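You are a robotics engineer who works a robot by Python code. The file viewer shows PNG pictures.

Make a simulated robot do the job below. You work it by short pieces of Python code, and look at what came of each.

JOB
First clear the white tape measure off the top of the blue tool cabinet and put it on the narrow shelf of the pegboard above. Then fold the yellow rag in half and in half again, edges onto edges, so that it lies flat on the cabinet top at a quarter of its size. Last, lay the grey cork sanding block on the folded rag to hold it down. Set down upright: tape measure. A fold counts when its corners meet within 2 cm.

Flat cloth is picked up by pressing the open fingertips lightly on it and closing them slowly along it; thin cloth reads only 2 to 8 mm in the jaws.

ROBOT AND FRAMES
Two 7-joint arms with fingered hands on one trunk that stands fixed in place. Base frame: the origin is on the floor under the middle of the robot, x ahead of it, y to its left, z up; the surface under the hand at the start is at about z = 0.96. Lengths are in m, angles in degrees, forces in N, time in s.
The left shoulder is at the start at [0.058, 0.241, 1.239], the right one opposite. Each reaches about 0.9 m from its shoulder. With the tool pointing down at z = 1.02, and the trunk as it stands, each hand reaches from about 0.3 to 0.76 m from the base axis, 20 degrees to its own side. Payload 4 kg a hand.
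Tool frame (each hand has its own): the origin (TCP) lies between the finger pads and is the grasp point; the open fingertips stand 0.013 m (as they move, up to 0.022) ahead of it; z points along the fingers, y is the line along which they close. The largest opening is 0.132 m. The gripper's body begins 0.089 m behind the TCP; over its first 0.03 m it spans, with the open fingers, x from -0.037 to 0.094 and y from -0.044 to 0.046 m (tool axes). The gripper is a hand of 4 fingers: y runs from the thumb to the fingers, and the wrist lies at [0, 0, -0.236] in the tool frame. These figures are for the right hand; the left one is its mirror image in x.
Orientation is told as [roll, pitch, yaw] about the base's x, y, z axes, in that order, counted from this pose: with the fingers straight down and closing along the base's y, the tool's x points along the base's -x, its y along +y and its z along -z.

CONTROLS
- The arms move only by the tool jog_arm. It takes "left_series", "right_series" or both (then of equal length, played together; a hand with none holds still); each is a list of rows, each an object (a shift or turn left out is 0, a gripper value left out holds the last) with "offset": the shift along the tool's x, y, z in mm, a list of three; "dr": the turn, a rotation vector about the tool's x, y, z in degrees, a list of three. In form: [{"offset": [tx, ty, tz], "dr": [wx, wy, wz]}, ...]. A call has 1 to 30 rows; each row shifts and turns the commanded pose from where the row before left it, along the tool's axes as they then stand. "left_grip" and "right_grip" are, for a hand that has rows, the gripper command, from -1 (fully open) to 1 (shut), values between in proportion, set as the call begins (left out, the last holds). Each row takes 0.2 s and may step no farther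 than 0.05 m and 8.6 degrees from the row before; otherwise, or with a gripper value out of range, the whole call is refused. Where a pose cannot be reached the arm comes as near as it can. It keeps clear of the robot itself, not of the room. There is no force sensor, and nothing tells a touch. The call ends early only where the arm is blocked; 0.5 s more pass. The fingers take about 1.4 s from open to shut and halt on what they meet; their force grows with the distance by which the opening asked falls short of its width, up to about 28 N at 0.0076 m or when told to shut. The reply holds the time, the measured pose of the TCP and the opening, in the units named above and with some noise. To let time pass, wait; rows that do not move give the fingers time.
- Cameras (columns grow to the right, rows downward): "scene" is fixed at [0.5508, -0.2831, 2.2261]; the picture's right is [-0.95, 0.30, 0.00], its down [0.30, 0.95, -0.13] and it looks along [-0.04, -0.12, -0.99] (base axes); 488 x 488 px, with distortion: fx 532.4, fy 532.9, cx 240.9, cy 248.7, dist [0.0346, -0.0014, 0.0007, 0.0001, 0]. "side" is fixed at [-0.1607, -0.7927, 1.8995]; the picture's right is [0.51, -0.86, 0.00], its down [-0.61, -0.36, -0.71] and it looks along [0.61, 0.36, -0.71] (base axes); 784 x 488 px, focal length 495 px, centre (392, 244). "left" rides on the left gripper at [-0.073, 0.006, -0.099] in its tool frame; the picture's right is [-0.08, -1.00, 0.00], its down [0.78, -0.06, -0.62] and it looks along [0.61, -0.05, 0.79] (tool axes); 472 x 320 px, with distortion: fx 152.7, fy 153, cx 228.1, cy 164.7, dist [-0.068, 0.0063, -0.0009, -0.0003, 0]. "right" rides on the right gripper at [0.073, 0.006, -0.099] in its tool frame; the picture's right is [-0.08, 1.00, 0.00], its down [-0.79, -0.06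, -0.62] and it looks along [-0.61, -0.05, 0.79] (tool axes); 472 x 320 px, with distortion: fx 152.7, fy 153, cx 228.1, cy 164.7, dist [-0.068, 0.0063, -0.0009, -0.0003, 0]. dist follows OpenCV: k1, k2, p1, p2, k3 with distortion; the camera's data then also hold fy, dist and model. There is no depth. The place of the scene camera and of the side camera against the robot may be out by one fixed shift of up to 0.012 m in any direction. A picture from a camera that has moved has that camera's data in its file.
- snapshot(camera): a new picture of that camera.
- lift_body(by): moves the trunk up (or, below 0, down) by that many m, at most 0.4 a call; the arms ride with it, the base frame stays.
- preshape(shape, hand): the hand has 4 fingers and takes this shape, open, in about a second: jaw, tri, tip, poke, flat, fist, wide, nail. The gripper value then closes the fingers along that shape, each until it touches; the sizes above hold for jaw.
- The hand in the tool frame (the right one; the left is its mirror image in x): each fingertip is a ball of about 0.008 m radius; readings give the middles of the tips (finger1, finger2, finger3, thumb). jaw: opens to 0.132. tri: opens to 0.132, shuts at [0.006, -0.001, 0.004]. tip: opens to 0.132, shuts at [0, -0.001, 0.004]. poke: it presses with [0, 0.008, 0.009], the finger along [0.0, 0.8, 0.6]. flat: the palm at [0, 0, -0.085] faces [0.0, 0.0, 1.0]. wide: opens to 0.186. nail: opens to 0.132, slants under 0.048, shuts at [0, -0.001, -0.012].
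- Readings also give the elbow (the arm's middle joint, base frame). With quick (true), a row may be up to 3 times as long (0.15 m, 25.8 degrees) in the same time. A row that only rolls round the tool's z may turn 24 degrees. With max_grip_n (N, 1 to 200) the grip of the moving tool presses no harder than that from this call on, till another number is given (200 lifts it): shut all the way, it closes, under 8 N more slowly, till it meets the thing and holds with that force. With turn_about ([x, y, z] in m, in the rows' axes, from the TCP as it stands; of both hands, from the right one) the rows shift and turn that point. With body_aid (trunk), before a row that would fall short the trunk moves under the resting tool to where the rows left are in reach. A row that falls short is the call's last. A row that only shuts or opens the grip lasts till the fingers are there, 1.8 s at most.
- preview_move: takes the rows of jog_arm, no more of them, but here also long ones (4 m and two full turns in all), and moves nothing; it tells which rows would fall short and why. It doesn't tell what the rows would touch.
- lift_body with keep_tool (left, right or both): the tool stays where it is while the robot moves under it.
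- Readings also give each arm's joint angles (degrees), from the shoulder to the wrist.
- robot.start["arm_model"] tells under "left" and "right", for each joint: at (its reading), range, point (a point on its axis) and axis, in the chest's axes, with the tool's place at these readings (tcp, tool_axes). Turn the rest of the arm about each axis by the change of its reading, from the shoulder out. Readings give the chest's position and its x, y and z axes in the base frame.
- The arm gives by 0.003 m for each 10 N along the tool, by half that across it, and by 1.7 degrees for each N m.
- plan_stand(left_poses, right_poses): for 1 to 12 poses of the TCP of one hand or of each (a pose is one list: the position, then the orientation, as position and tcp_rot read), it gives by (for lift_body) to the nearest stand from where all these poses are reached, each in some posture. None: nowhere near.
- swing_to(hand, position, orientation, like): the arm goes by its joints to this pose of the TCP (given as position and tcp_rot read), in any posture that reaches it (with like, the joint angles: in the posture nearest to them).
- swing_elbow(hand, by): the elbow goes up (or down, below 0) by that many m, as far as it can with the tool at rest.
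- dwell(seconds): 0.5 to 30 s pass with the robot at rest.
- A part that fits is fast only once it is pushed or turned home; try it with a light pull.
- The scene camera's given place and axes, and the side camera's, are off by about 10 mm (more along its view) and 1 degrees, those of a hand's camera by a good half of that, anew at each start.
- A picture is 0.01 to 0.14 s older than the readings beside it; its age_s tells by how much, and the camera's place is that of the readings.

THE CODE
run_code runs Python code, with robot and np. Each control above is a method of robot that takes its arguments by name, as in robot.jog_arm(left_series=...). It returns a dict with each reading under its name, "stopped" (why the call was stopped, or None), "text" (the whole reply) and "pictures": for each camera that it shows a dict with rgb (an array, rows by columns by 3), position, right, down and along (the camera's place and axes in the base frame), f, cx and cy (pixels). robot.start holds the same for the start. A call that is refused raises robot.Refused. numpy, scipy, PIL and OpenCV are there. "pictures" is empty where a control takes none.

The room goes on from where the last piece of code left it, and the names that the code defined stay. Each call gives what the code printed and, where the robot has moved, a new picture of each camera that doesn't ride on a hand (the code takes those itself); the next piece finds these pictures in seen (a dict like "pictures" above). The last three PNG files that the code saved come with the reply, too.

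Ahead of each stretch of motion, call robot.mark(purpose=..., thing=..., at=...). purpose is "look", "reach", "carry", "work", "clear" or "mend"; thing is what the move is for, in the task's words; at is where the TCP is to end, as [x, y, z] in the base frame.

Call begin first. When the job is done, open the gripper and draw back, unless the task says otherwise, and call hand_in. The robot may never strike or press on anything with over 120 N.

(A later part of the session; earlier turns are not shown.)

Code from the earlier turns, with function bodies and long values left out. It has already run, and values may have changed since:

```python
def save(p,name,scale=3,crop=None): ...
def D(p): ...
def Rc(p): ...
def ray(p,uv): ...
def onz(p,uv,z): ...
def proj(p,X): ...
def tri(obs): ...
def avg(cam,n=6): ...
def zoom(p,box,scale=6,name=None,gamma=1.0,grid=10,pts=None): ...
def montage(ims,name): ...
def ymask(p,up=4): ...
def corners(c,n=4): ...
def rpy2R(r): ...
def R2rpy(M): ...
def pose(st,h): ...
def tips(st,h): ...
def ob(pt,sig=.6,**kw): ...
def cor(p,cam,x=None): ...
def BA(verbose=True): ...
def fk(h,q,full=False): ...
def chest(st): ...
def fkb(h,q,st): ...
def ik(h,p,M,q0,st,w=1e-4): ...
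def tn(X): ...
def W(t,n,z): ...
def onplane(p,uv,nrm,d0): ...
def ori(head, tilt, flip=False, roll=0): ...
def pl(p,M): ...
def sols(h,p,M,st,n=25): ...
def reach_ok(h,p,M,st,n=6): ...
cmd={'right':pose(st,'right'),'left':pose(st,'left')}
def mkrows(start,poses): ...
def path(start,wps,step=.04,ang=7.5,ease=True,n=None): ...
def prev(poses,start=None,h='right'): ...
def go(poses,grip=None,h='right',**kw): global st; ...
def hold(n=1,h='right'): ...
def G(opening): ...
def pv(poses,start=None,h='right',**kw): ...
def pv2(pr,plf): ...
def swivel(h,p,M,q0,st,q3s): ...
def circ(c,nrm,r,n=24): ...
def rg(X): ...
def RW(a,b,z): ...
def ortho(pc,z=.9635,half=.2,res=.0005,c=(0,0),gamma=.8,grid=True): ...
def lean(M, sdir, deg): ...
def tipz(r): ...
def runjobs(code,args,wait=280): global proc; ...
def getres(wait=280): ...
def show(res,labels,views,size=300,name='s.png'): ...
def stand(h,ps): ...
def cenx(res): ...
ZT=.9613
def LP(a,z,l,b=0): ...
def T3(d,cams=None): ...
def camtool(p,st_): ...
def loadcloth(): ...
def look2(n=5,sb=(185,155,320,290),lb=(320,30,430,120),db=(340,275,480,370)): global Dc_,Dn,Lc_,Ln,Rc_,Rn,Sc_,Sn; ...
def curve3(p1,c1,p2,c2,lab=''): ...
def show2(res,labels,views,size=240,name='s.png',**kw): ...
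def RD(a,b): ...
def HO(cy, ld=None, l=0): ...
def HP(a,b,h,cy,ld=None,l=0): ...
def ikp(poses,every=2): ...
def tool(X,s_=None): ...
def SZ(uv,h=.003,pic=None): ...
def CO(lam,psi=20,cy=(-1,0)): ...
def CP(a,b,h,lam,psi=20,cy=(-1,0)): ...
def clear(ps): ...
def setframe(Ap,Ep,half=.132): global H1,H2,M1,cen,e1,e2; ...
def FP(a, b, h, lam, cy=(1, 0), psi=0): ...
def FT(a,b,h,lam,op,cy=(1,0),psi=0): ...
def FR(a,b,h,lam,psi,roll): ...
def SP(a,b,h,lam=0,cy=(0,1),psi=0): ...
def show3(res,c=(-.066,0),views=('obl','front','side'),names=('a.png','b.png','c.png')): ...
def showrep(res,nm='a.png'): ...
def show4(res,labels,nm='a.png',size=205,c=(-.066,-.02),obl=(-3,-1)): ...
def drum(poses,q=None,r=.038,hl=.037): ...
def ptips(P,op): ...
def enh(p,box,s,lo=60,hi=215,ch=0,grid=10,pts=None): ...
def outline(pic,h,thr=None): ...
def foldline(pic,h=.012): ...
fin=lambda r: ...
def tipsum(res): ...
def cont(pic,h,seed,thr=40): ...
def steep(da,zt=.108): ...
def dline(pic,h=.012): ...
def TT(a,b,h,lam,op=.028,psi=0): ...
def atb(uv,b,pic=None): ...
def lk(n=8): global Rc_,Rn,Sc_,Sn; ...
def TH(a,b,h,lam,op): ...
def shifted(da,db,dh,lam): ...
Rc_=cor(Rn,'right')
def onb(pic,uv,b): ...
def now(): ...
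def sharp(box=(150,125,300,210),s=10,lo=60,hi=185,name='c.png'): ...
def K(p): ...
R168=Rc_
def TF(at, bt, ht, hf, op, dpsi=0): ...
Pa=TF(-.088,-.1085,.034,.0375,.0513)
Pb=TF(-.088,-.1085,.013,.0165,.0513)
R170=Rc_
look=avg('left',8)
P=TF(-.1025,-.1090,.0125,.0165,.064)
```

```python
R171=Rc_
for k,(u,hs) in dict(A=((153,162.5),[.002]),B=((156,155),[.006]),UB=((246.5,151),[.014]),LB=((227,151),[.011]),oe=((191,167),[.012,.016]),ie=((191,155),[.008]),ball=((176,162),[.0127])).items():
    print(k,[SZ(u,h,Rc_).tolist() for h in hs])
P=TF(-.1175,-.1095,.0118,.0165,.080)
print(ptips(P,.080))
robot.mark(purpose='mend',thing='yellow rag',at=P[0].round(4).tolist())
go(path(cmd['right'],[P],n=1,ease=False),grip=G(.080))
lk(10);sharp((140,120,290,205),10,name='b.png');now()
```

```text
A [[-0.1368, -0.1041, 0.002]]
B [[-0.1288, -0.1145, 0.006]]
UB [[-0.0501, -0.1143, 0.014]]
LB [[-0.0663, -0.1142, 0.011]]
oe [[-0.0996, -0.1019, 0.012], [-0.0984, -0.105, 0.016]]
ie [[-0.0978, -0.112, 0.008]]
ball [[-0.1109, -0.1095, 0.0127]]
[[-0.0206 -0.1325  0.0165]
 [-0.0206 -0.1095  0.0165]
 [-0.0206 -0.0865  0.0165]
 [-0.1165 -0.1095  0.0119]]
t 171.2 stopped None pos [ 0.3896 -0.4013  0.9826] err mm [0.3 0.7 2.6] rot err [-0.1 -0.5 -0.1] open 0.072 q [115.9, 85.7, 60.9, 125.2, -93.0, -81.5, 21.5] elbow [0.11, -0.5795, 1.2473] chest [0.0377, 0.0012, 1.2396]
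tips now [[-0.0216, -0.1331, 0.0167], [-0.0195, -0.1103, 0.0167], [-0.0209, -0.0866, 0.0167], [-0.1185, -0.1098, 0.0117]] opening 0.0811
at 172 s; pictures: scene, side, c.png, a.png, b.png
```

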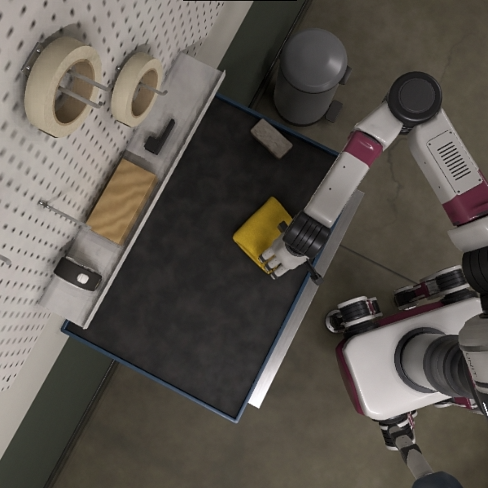

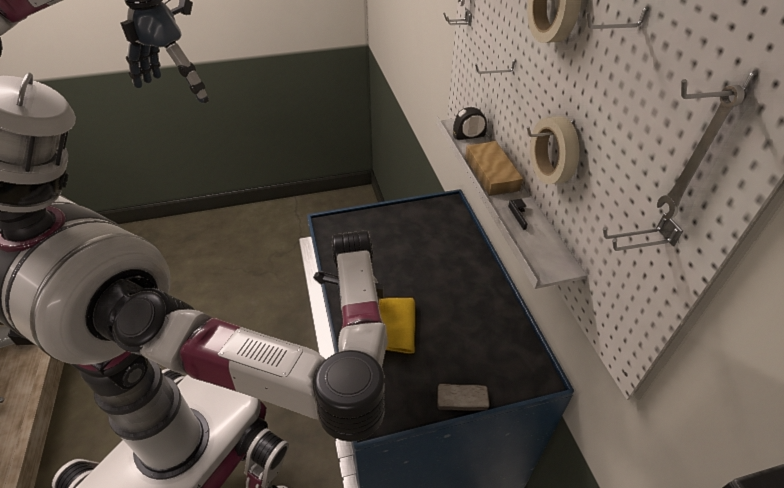

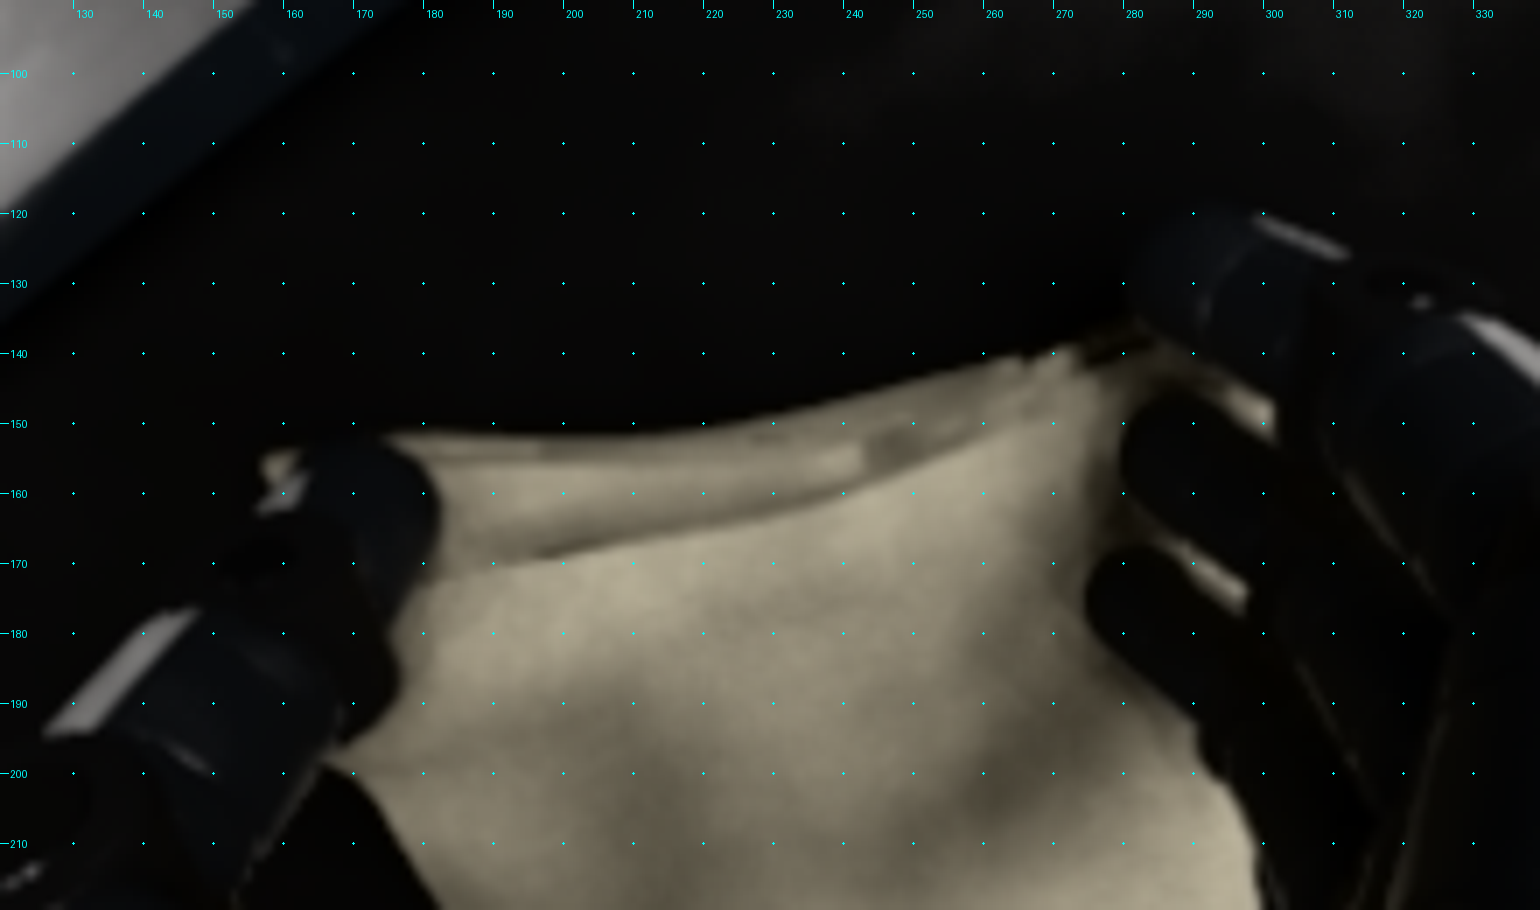

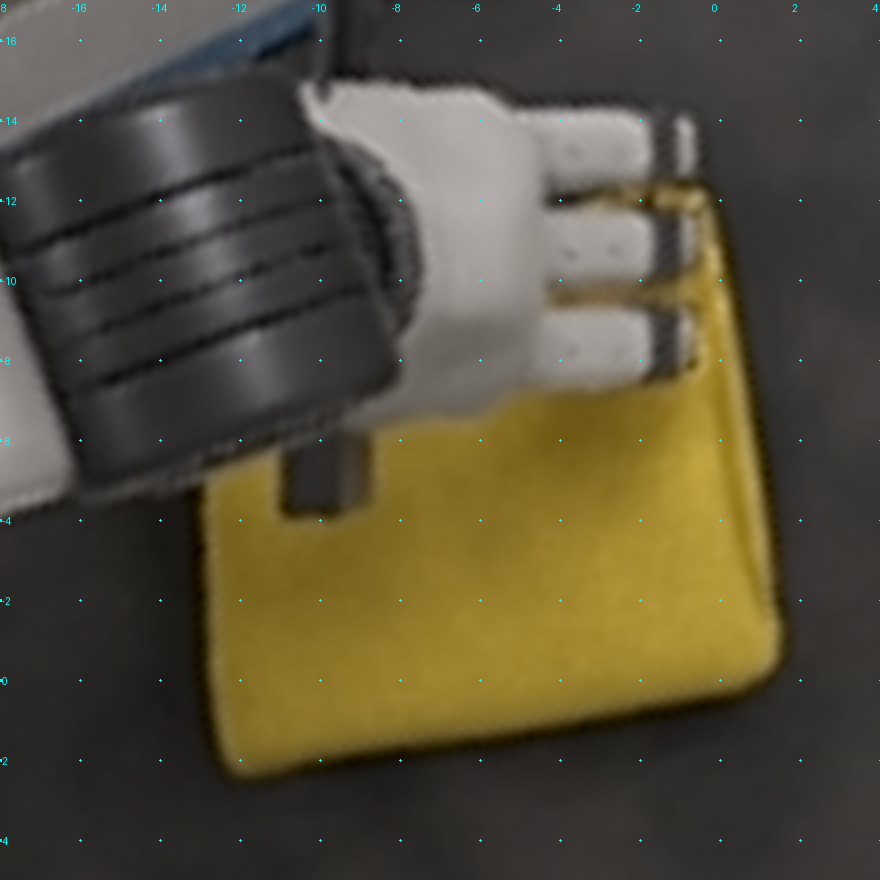

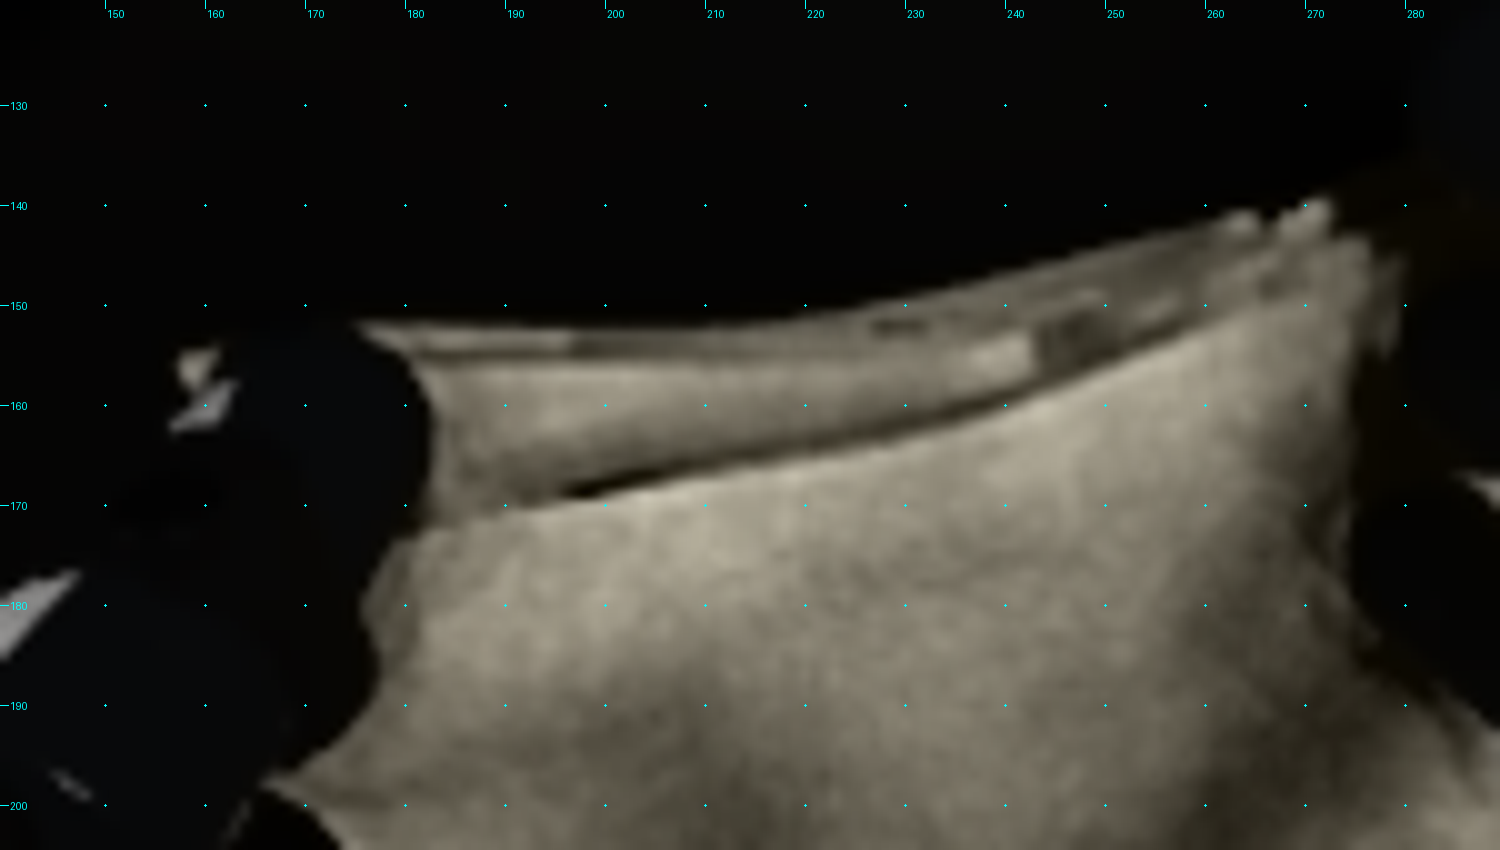

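```python
R172=Rc_
for k,(u,hs) in dict(B=((157.5,155),[.006]),UB=((243,154),[.014]),LB=((227,152),[.011]),oe=((181,173),[.012,.016]),oopen=((165.5,197.5),[.014,.02]),oopen2=((174,205),[.014]),ie=((183,156),[.008]),ball=((170,162.5),[.0117])).items():
    print(k,[SZ(u,h,Rc_).tolist() for h in hs])
Rn=avg('right',30);sharp((205,130,285,180),19,95,185)
Ln=avg('left',10);Dn=avg('side',8)
montage([enh(Ln,(320,55,385,125),12,lo=50,hi=215),enh(Dn,(365,285,425,365),11,lo=40,hi=200)],'b.png');now()
```

```text
B [[-0.1327, -0.1157, 0.006]]
UB [[-0.0588, -0.113, 0.014]]
LB [[-0.0719, -0.1146, 0.011]]
oe [[-0.1155, -0.0977, 0.012], [-0.1139, -0.101, 0.016]]
oopen [[-0.1391, -0.0691, 0.014], [-0.1353, -0.0758, 0.02]]
oopen2 [[-0.1342, -0.056, 0.014]]
ie [[-0.1103, -0.1132, 0.008]]
ball [[-0.1218, -0.1104, 0.0117]]
tips now [[-0.0216, -0.1331, 0.0167], [-0.0195, -0.1103, 0.0167], [-0.0209, -0.0866, 0.0167], [-0.1185, -0.1098, 0.0117]] opening 0.0811
at 172 s; pictures: scene, side, c.png, b.png
```

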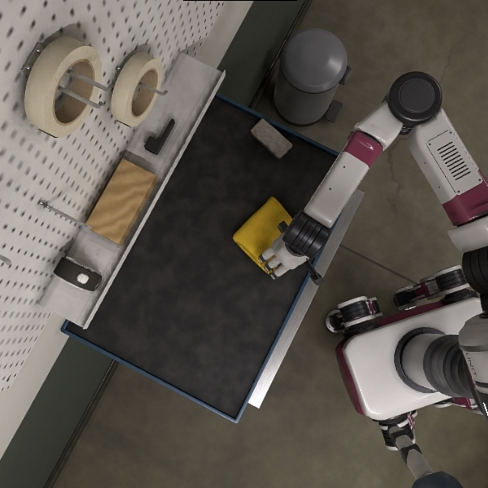

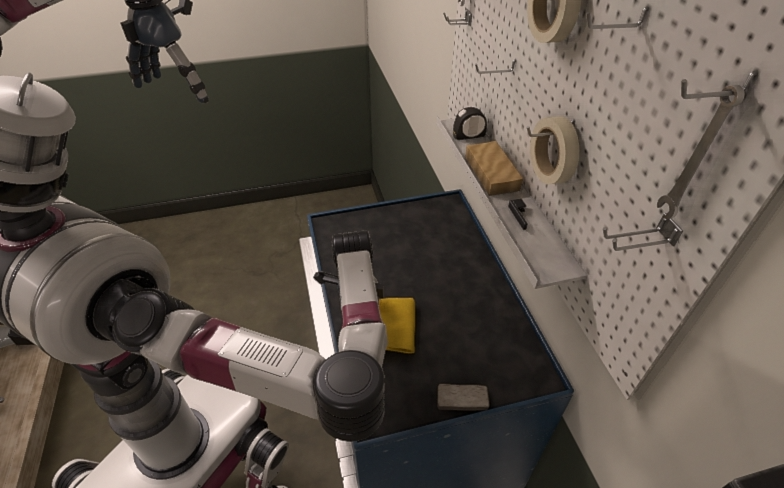

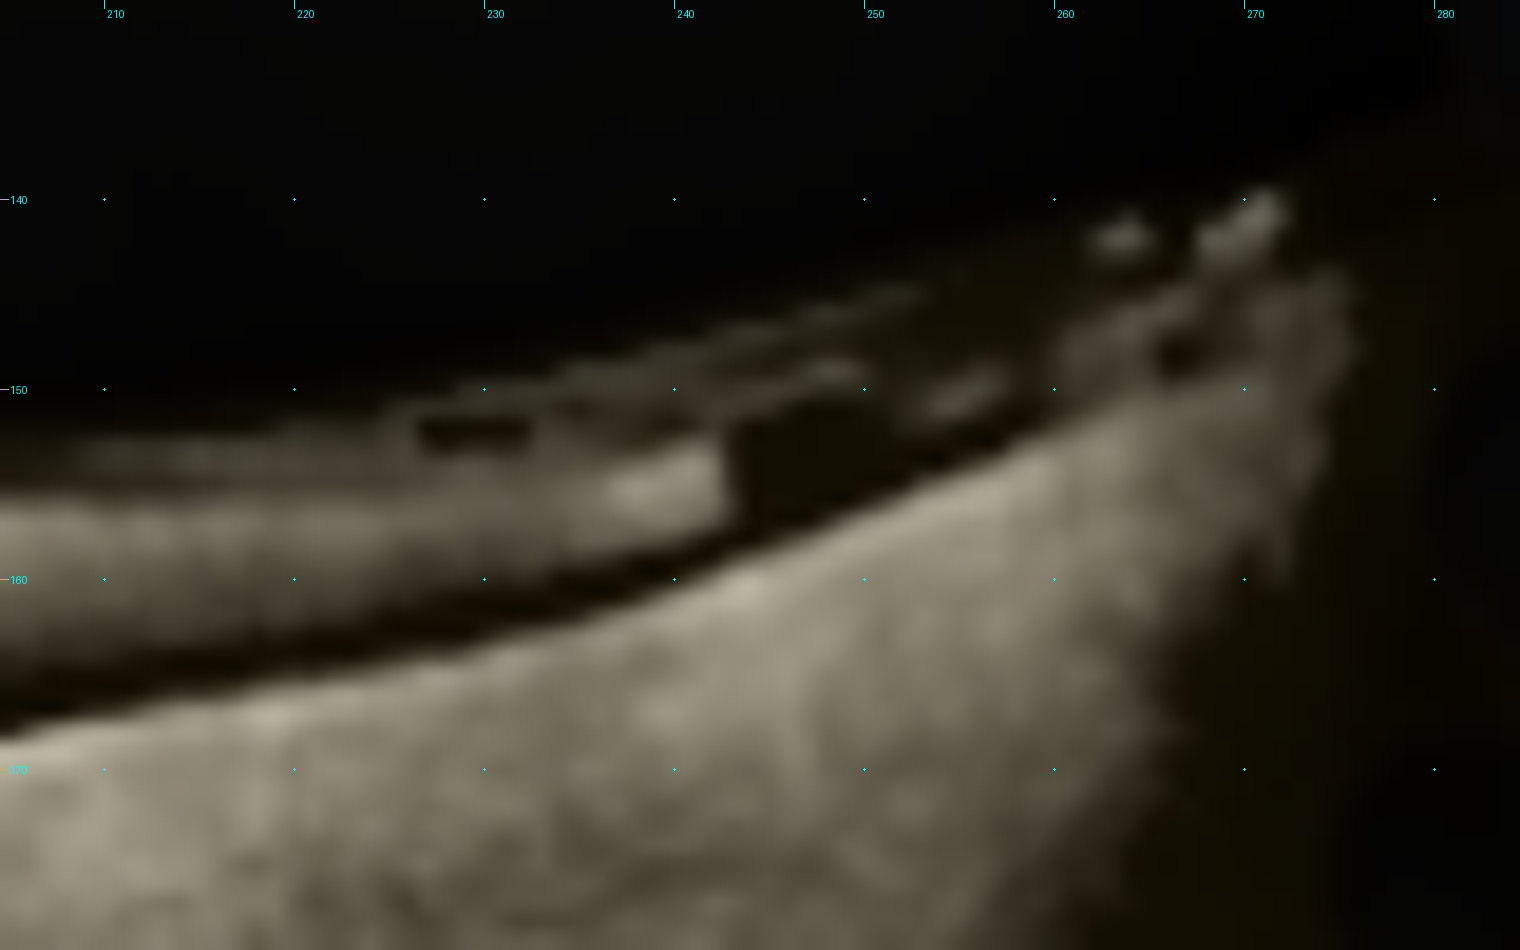

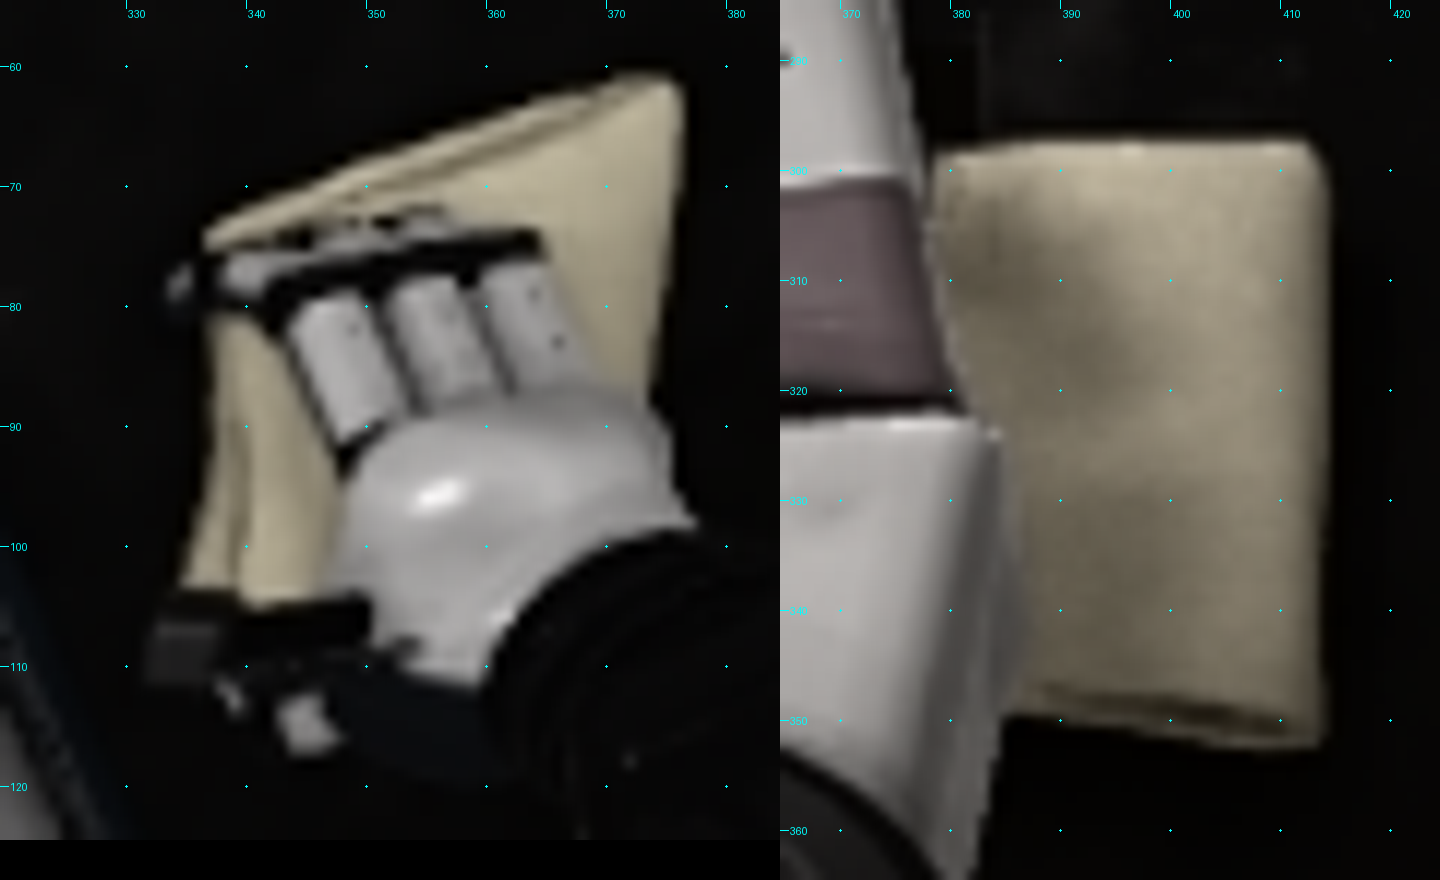

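```python
P=TF(-.1310,-.1100,.0116,.0152,.093)
print(ptips(P,.093))
robot.mark(purpose='mend',thing='yellow rag',at=P[0].round(4).tolist())
go(path(cmd['right'],[P],n=1,ease=False),grip=G(.093))
lk(10);sharp((140,120,290,205),10,name='b.png');now()
```

```text
[[-0.0211 -0.133   0.0152]
 [-0.0211 -0.11    0.0152]
 [-0.0211 -0.087   0.0152]
 [-0.13   -0.11    0.0116]]
t 172.3 stopped None pos [ 0.3832 -0.4043  0.9817] err mm [ 0.6 -0.7  2.5] rot err [ 0.2 -0.5 -0.1] open 0.0976 q [116.1, 86.4, 60.8, 125.8, -92.8, -82.5, 21.4] elbow [0.108, -0.5817, 1.2452] chest [0.0376, 0.001, 1.2396]
tips now [[-0.0225, -0.1334, 0.0157], [-0.0163, -0.1103, 0.0157], [-0.0165, -0.0873, 0.0157], [-0.1299, -0.1103, 0.0117]] opening 0.0956
at 173 s; pictures: scene, side, c.png, a.png, b.png
```

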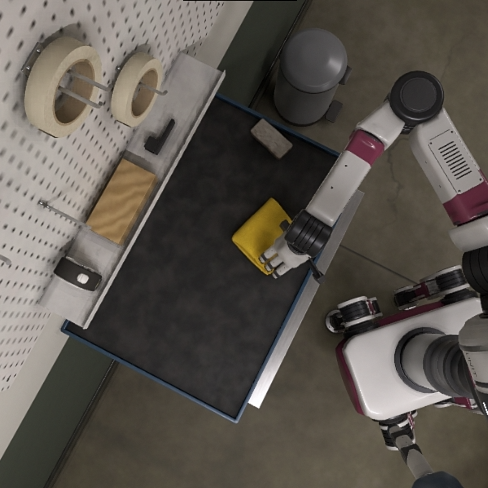

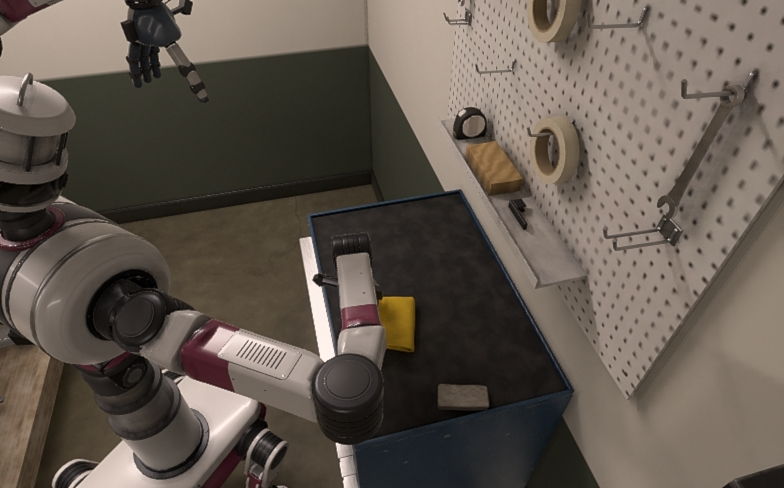

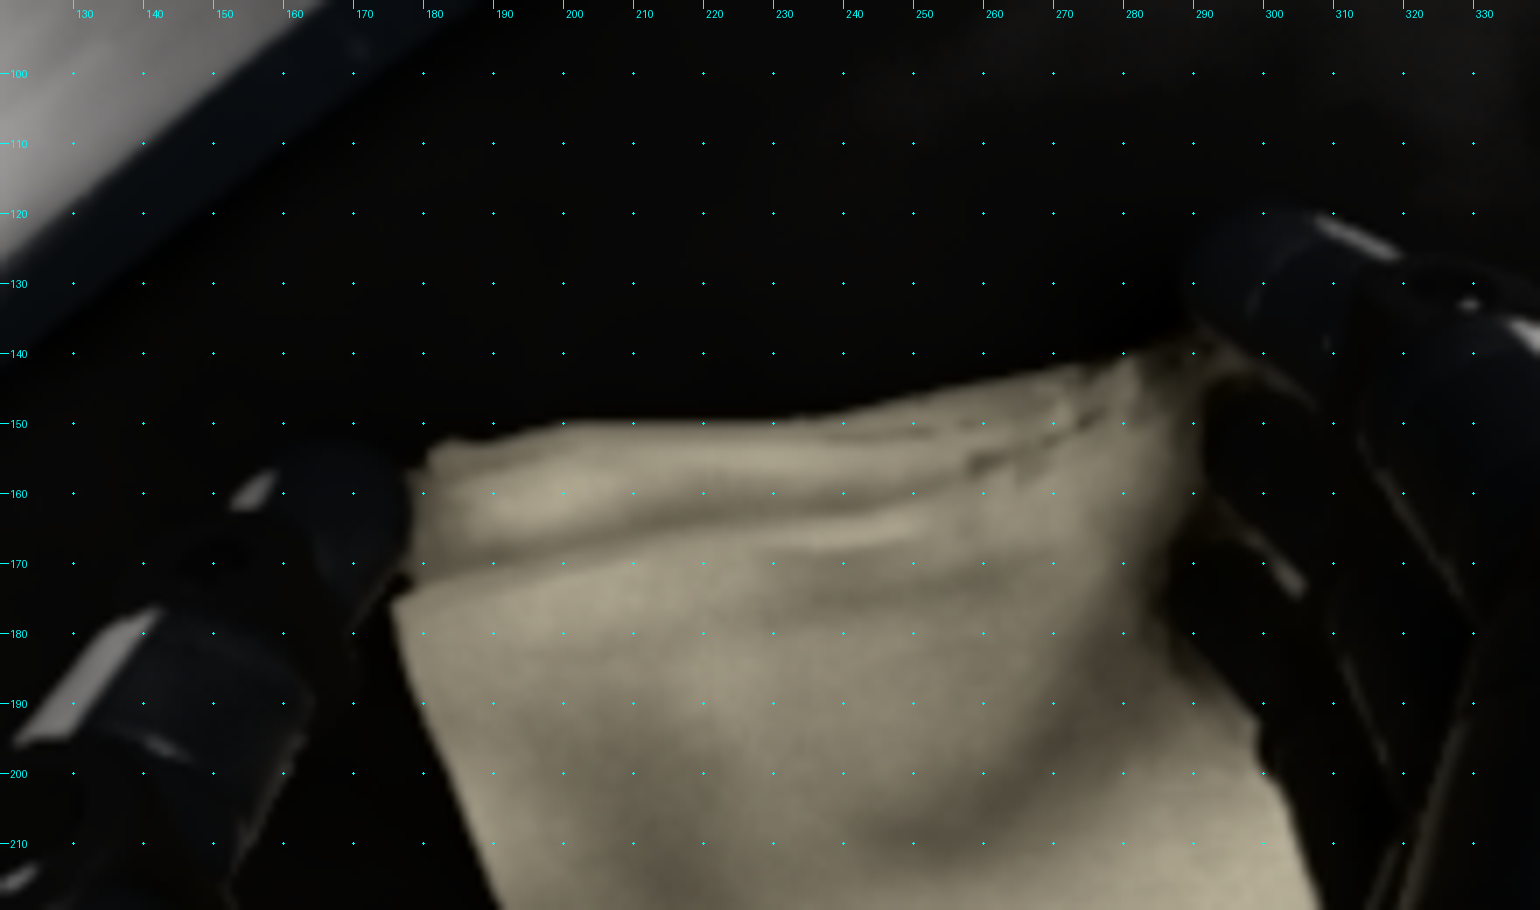

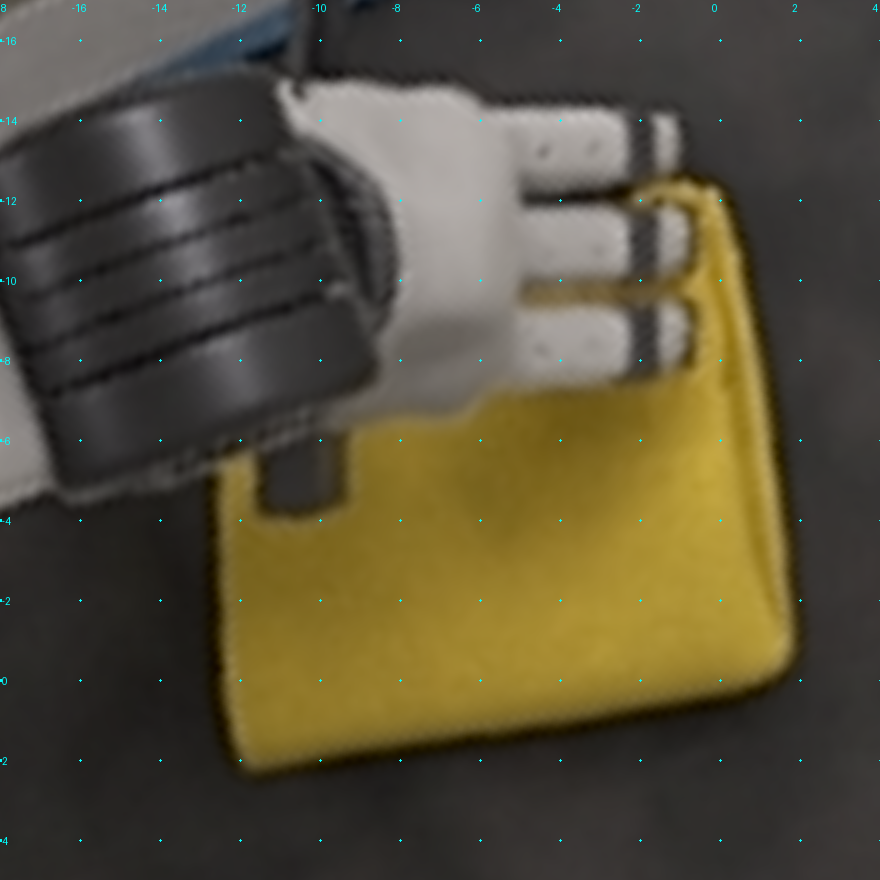

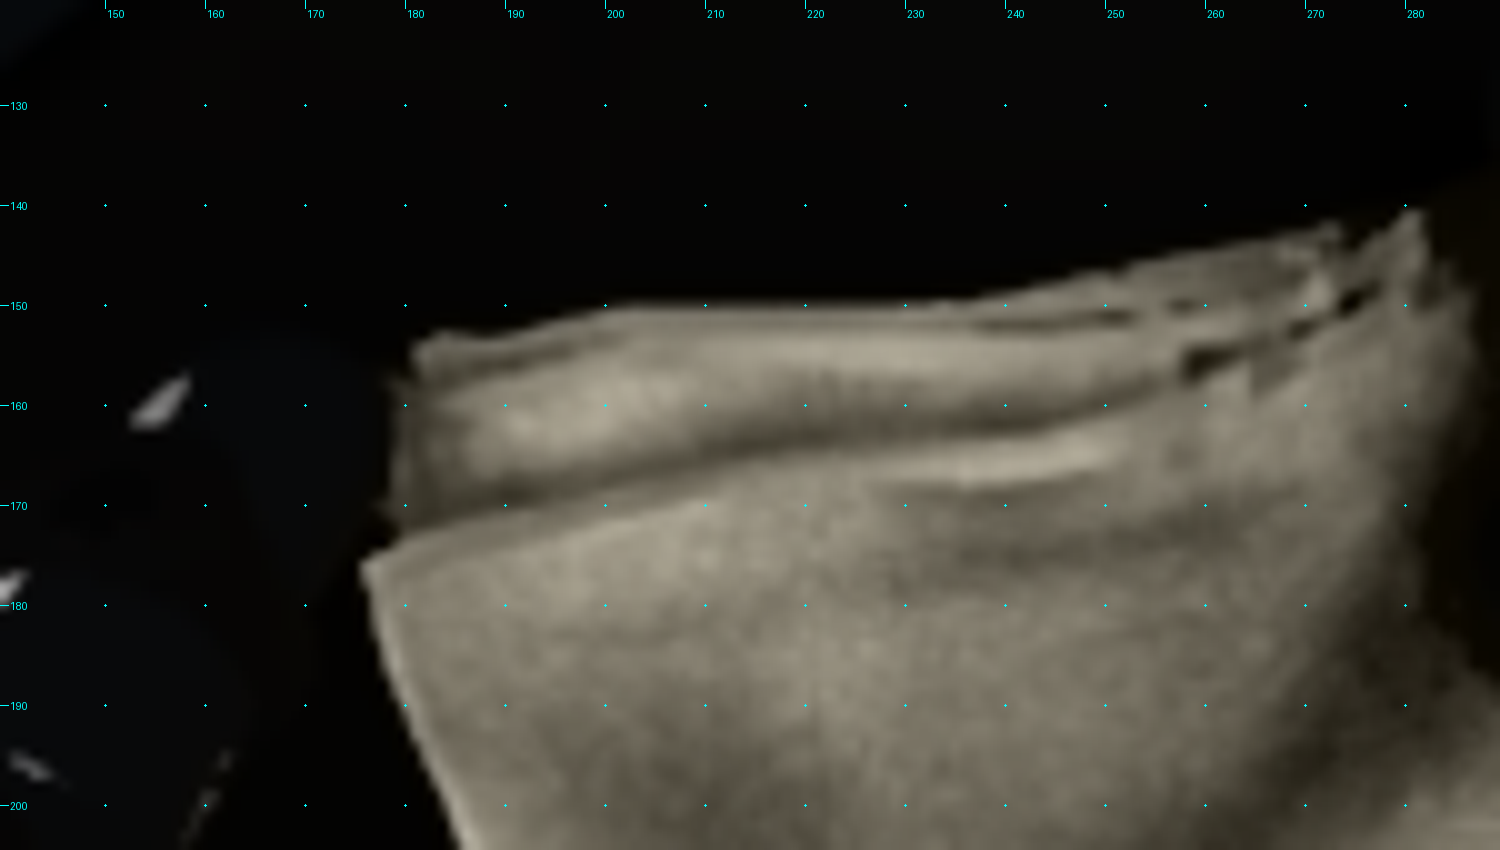

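```python
R173=Rc_
for k,(u,hs) in dict(B=((181,154.5),[.006]),C=((178.5,158.5),[.010]),E=((176,176),[.014,.02]),x=((258,155),[.014]),y=((271,149),[.012]),ball=((165,162.5),[.0117])).items():
    print(k,[SZ(u,h,Rc_).tolist() for h in hs])
Rn=avg('right',30);sharp((225,130,305,180),19,60,175);sharp((150,140,215,195),19,20,175,name='a.png')
Ln=avg('left',10);Dn=avg('side',8)
montage([enh(Ln,(320,55,385,125),12,lo=50,hi=215),enh(Dn,(365,285,425,365),11,lo=40,hi=200)],'b.png')
```

```text
B [[-0.1201, -0.1131, 0.006]]
C [[-0.1219, -0.1119, 0.01]]
E [[-0.1279, -0.0958, 0.014], [-0.1251, -0.101, 0.02]]
x [[-0.0539, -0.1107, 0.014]]
y [[-0.0426, -0.1142, 0.012]]
ball [[-0.1339, -0.1102, 0.0117]]
at 173 s; pictures: c.png, a.png, b.png
```

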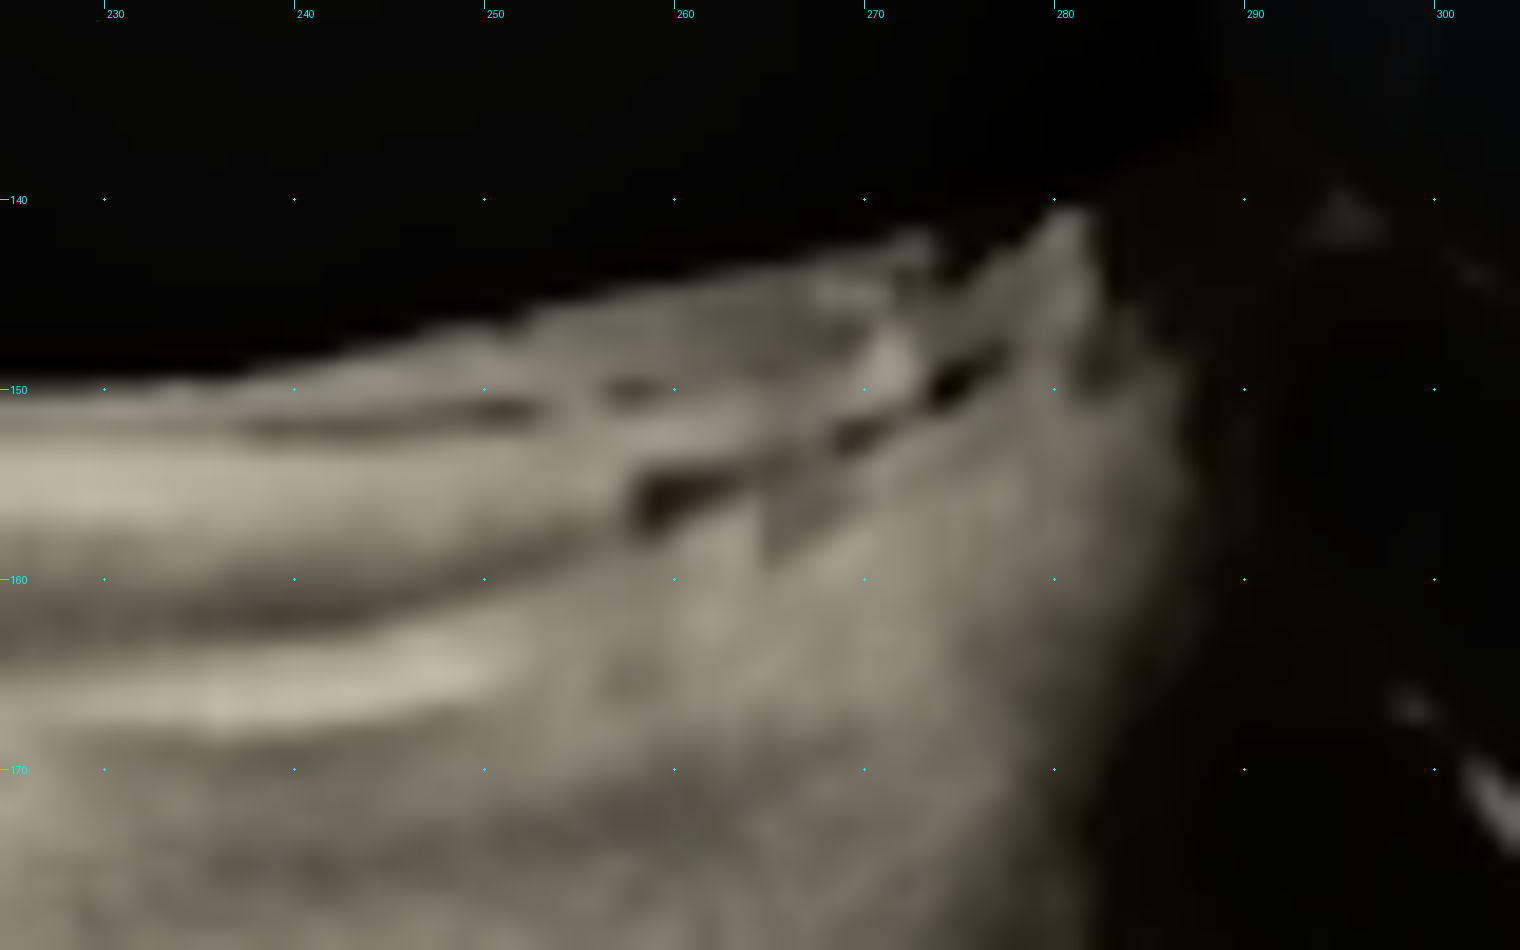

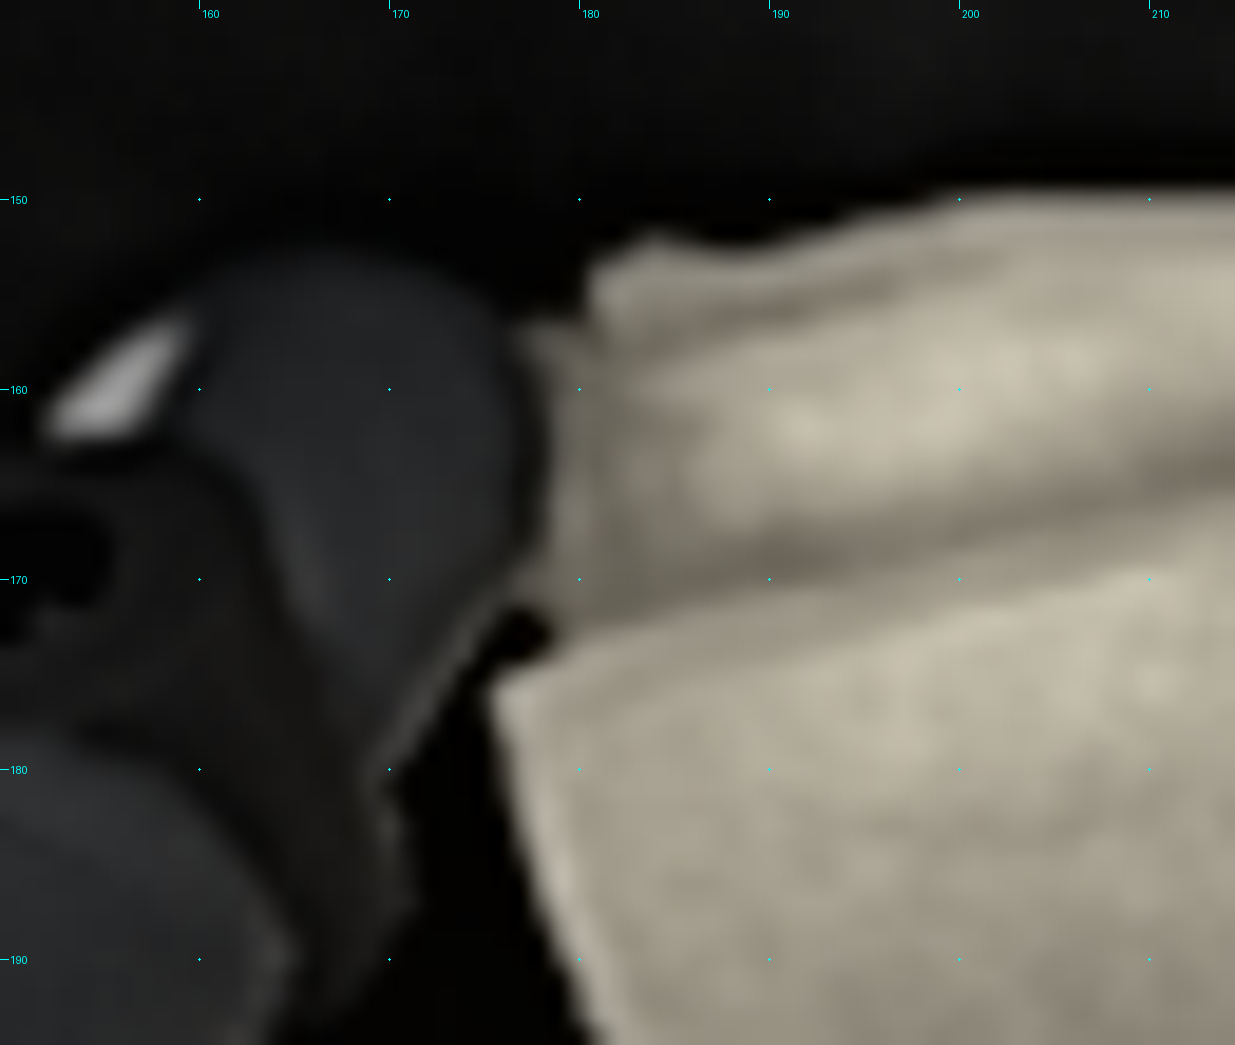

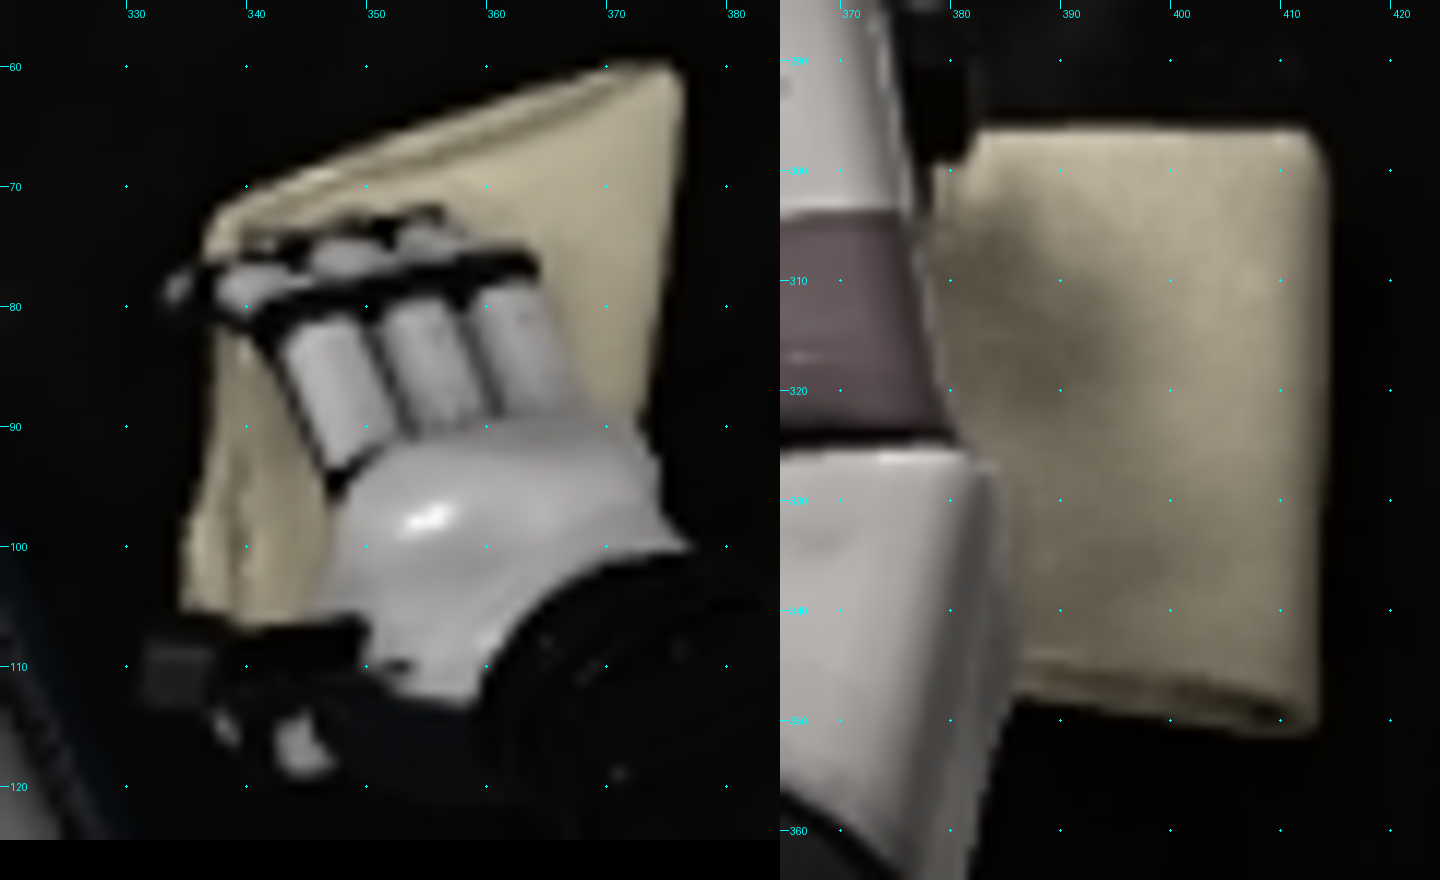

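```python
p,M=cmd['right']
P2=FP(-.064,-.094,.060,1.0,(1,0))
robot.mark(purpose='clear',thing='yellow rag',at=P2[0].round(4).tolist())
go(path(cmd['right'],[(p+[0,0,.022],M),P2],n=5))
lk(14);sharp((140,90,330,200),8,name='b.png');now()
```

```text
t 174.3 stopped None pos [ 0.399  -0.4147  1.0224] err mm [0.3 0.5 1.1] rot err [ 0.  -0.  -0.1] open 0.095 q [120.1, 83.8, 63.5, 120.6, -86.9, -88.9, 18.3] elbow [0.1218, -0.5845, 1.257] chest [0.038, 0.0008, 1.2396]
tips now [[-0.012, -0.1173, 0.0557], [-0.0058, -0.0943, 0.0567], [-0.0068, -0.0715, 0.0567], [-0.1193, -0.0943, 0.0557]] opening 0.0955
at 174 s; pictures: scene, side, c.png, a.png, b.png
```

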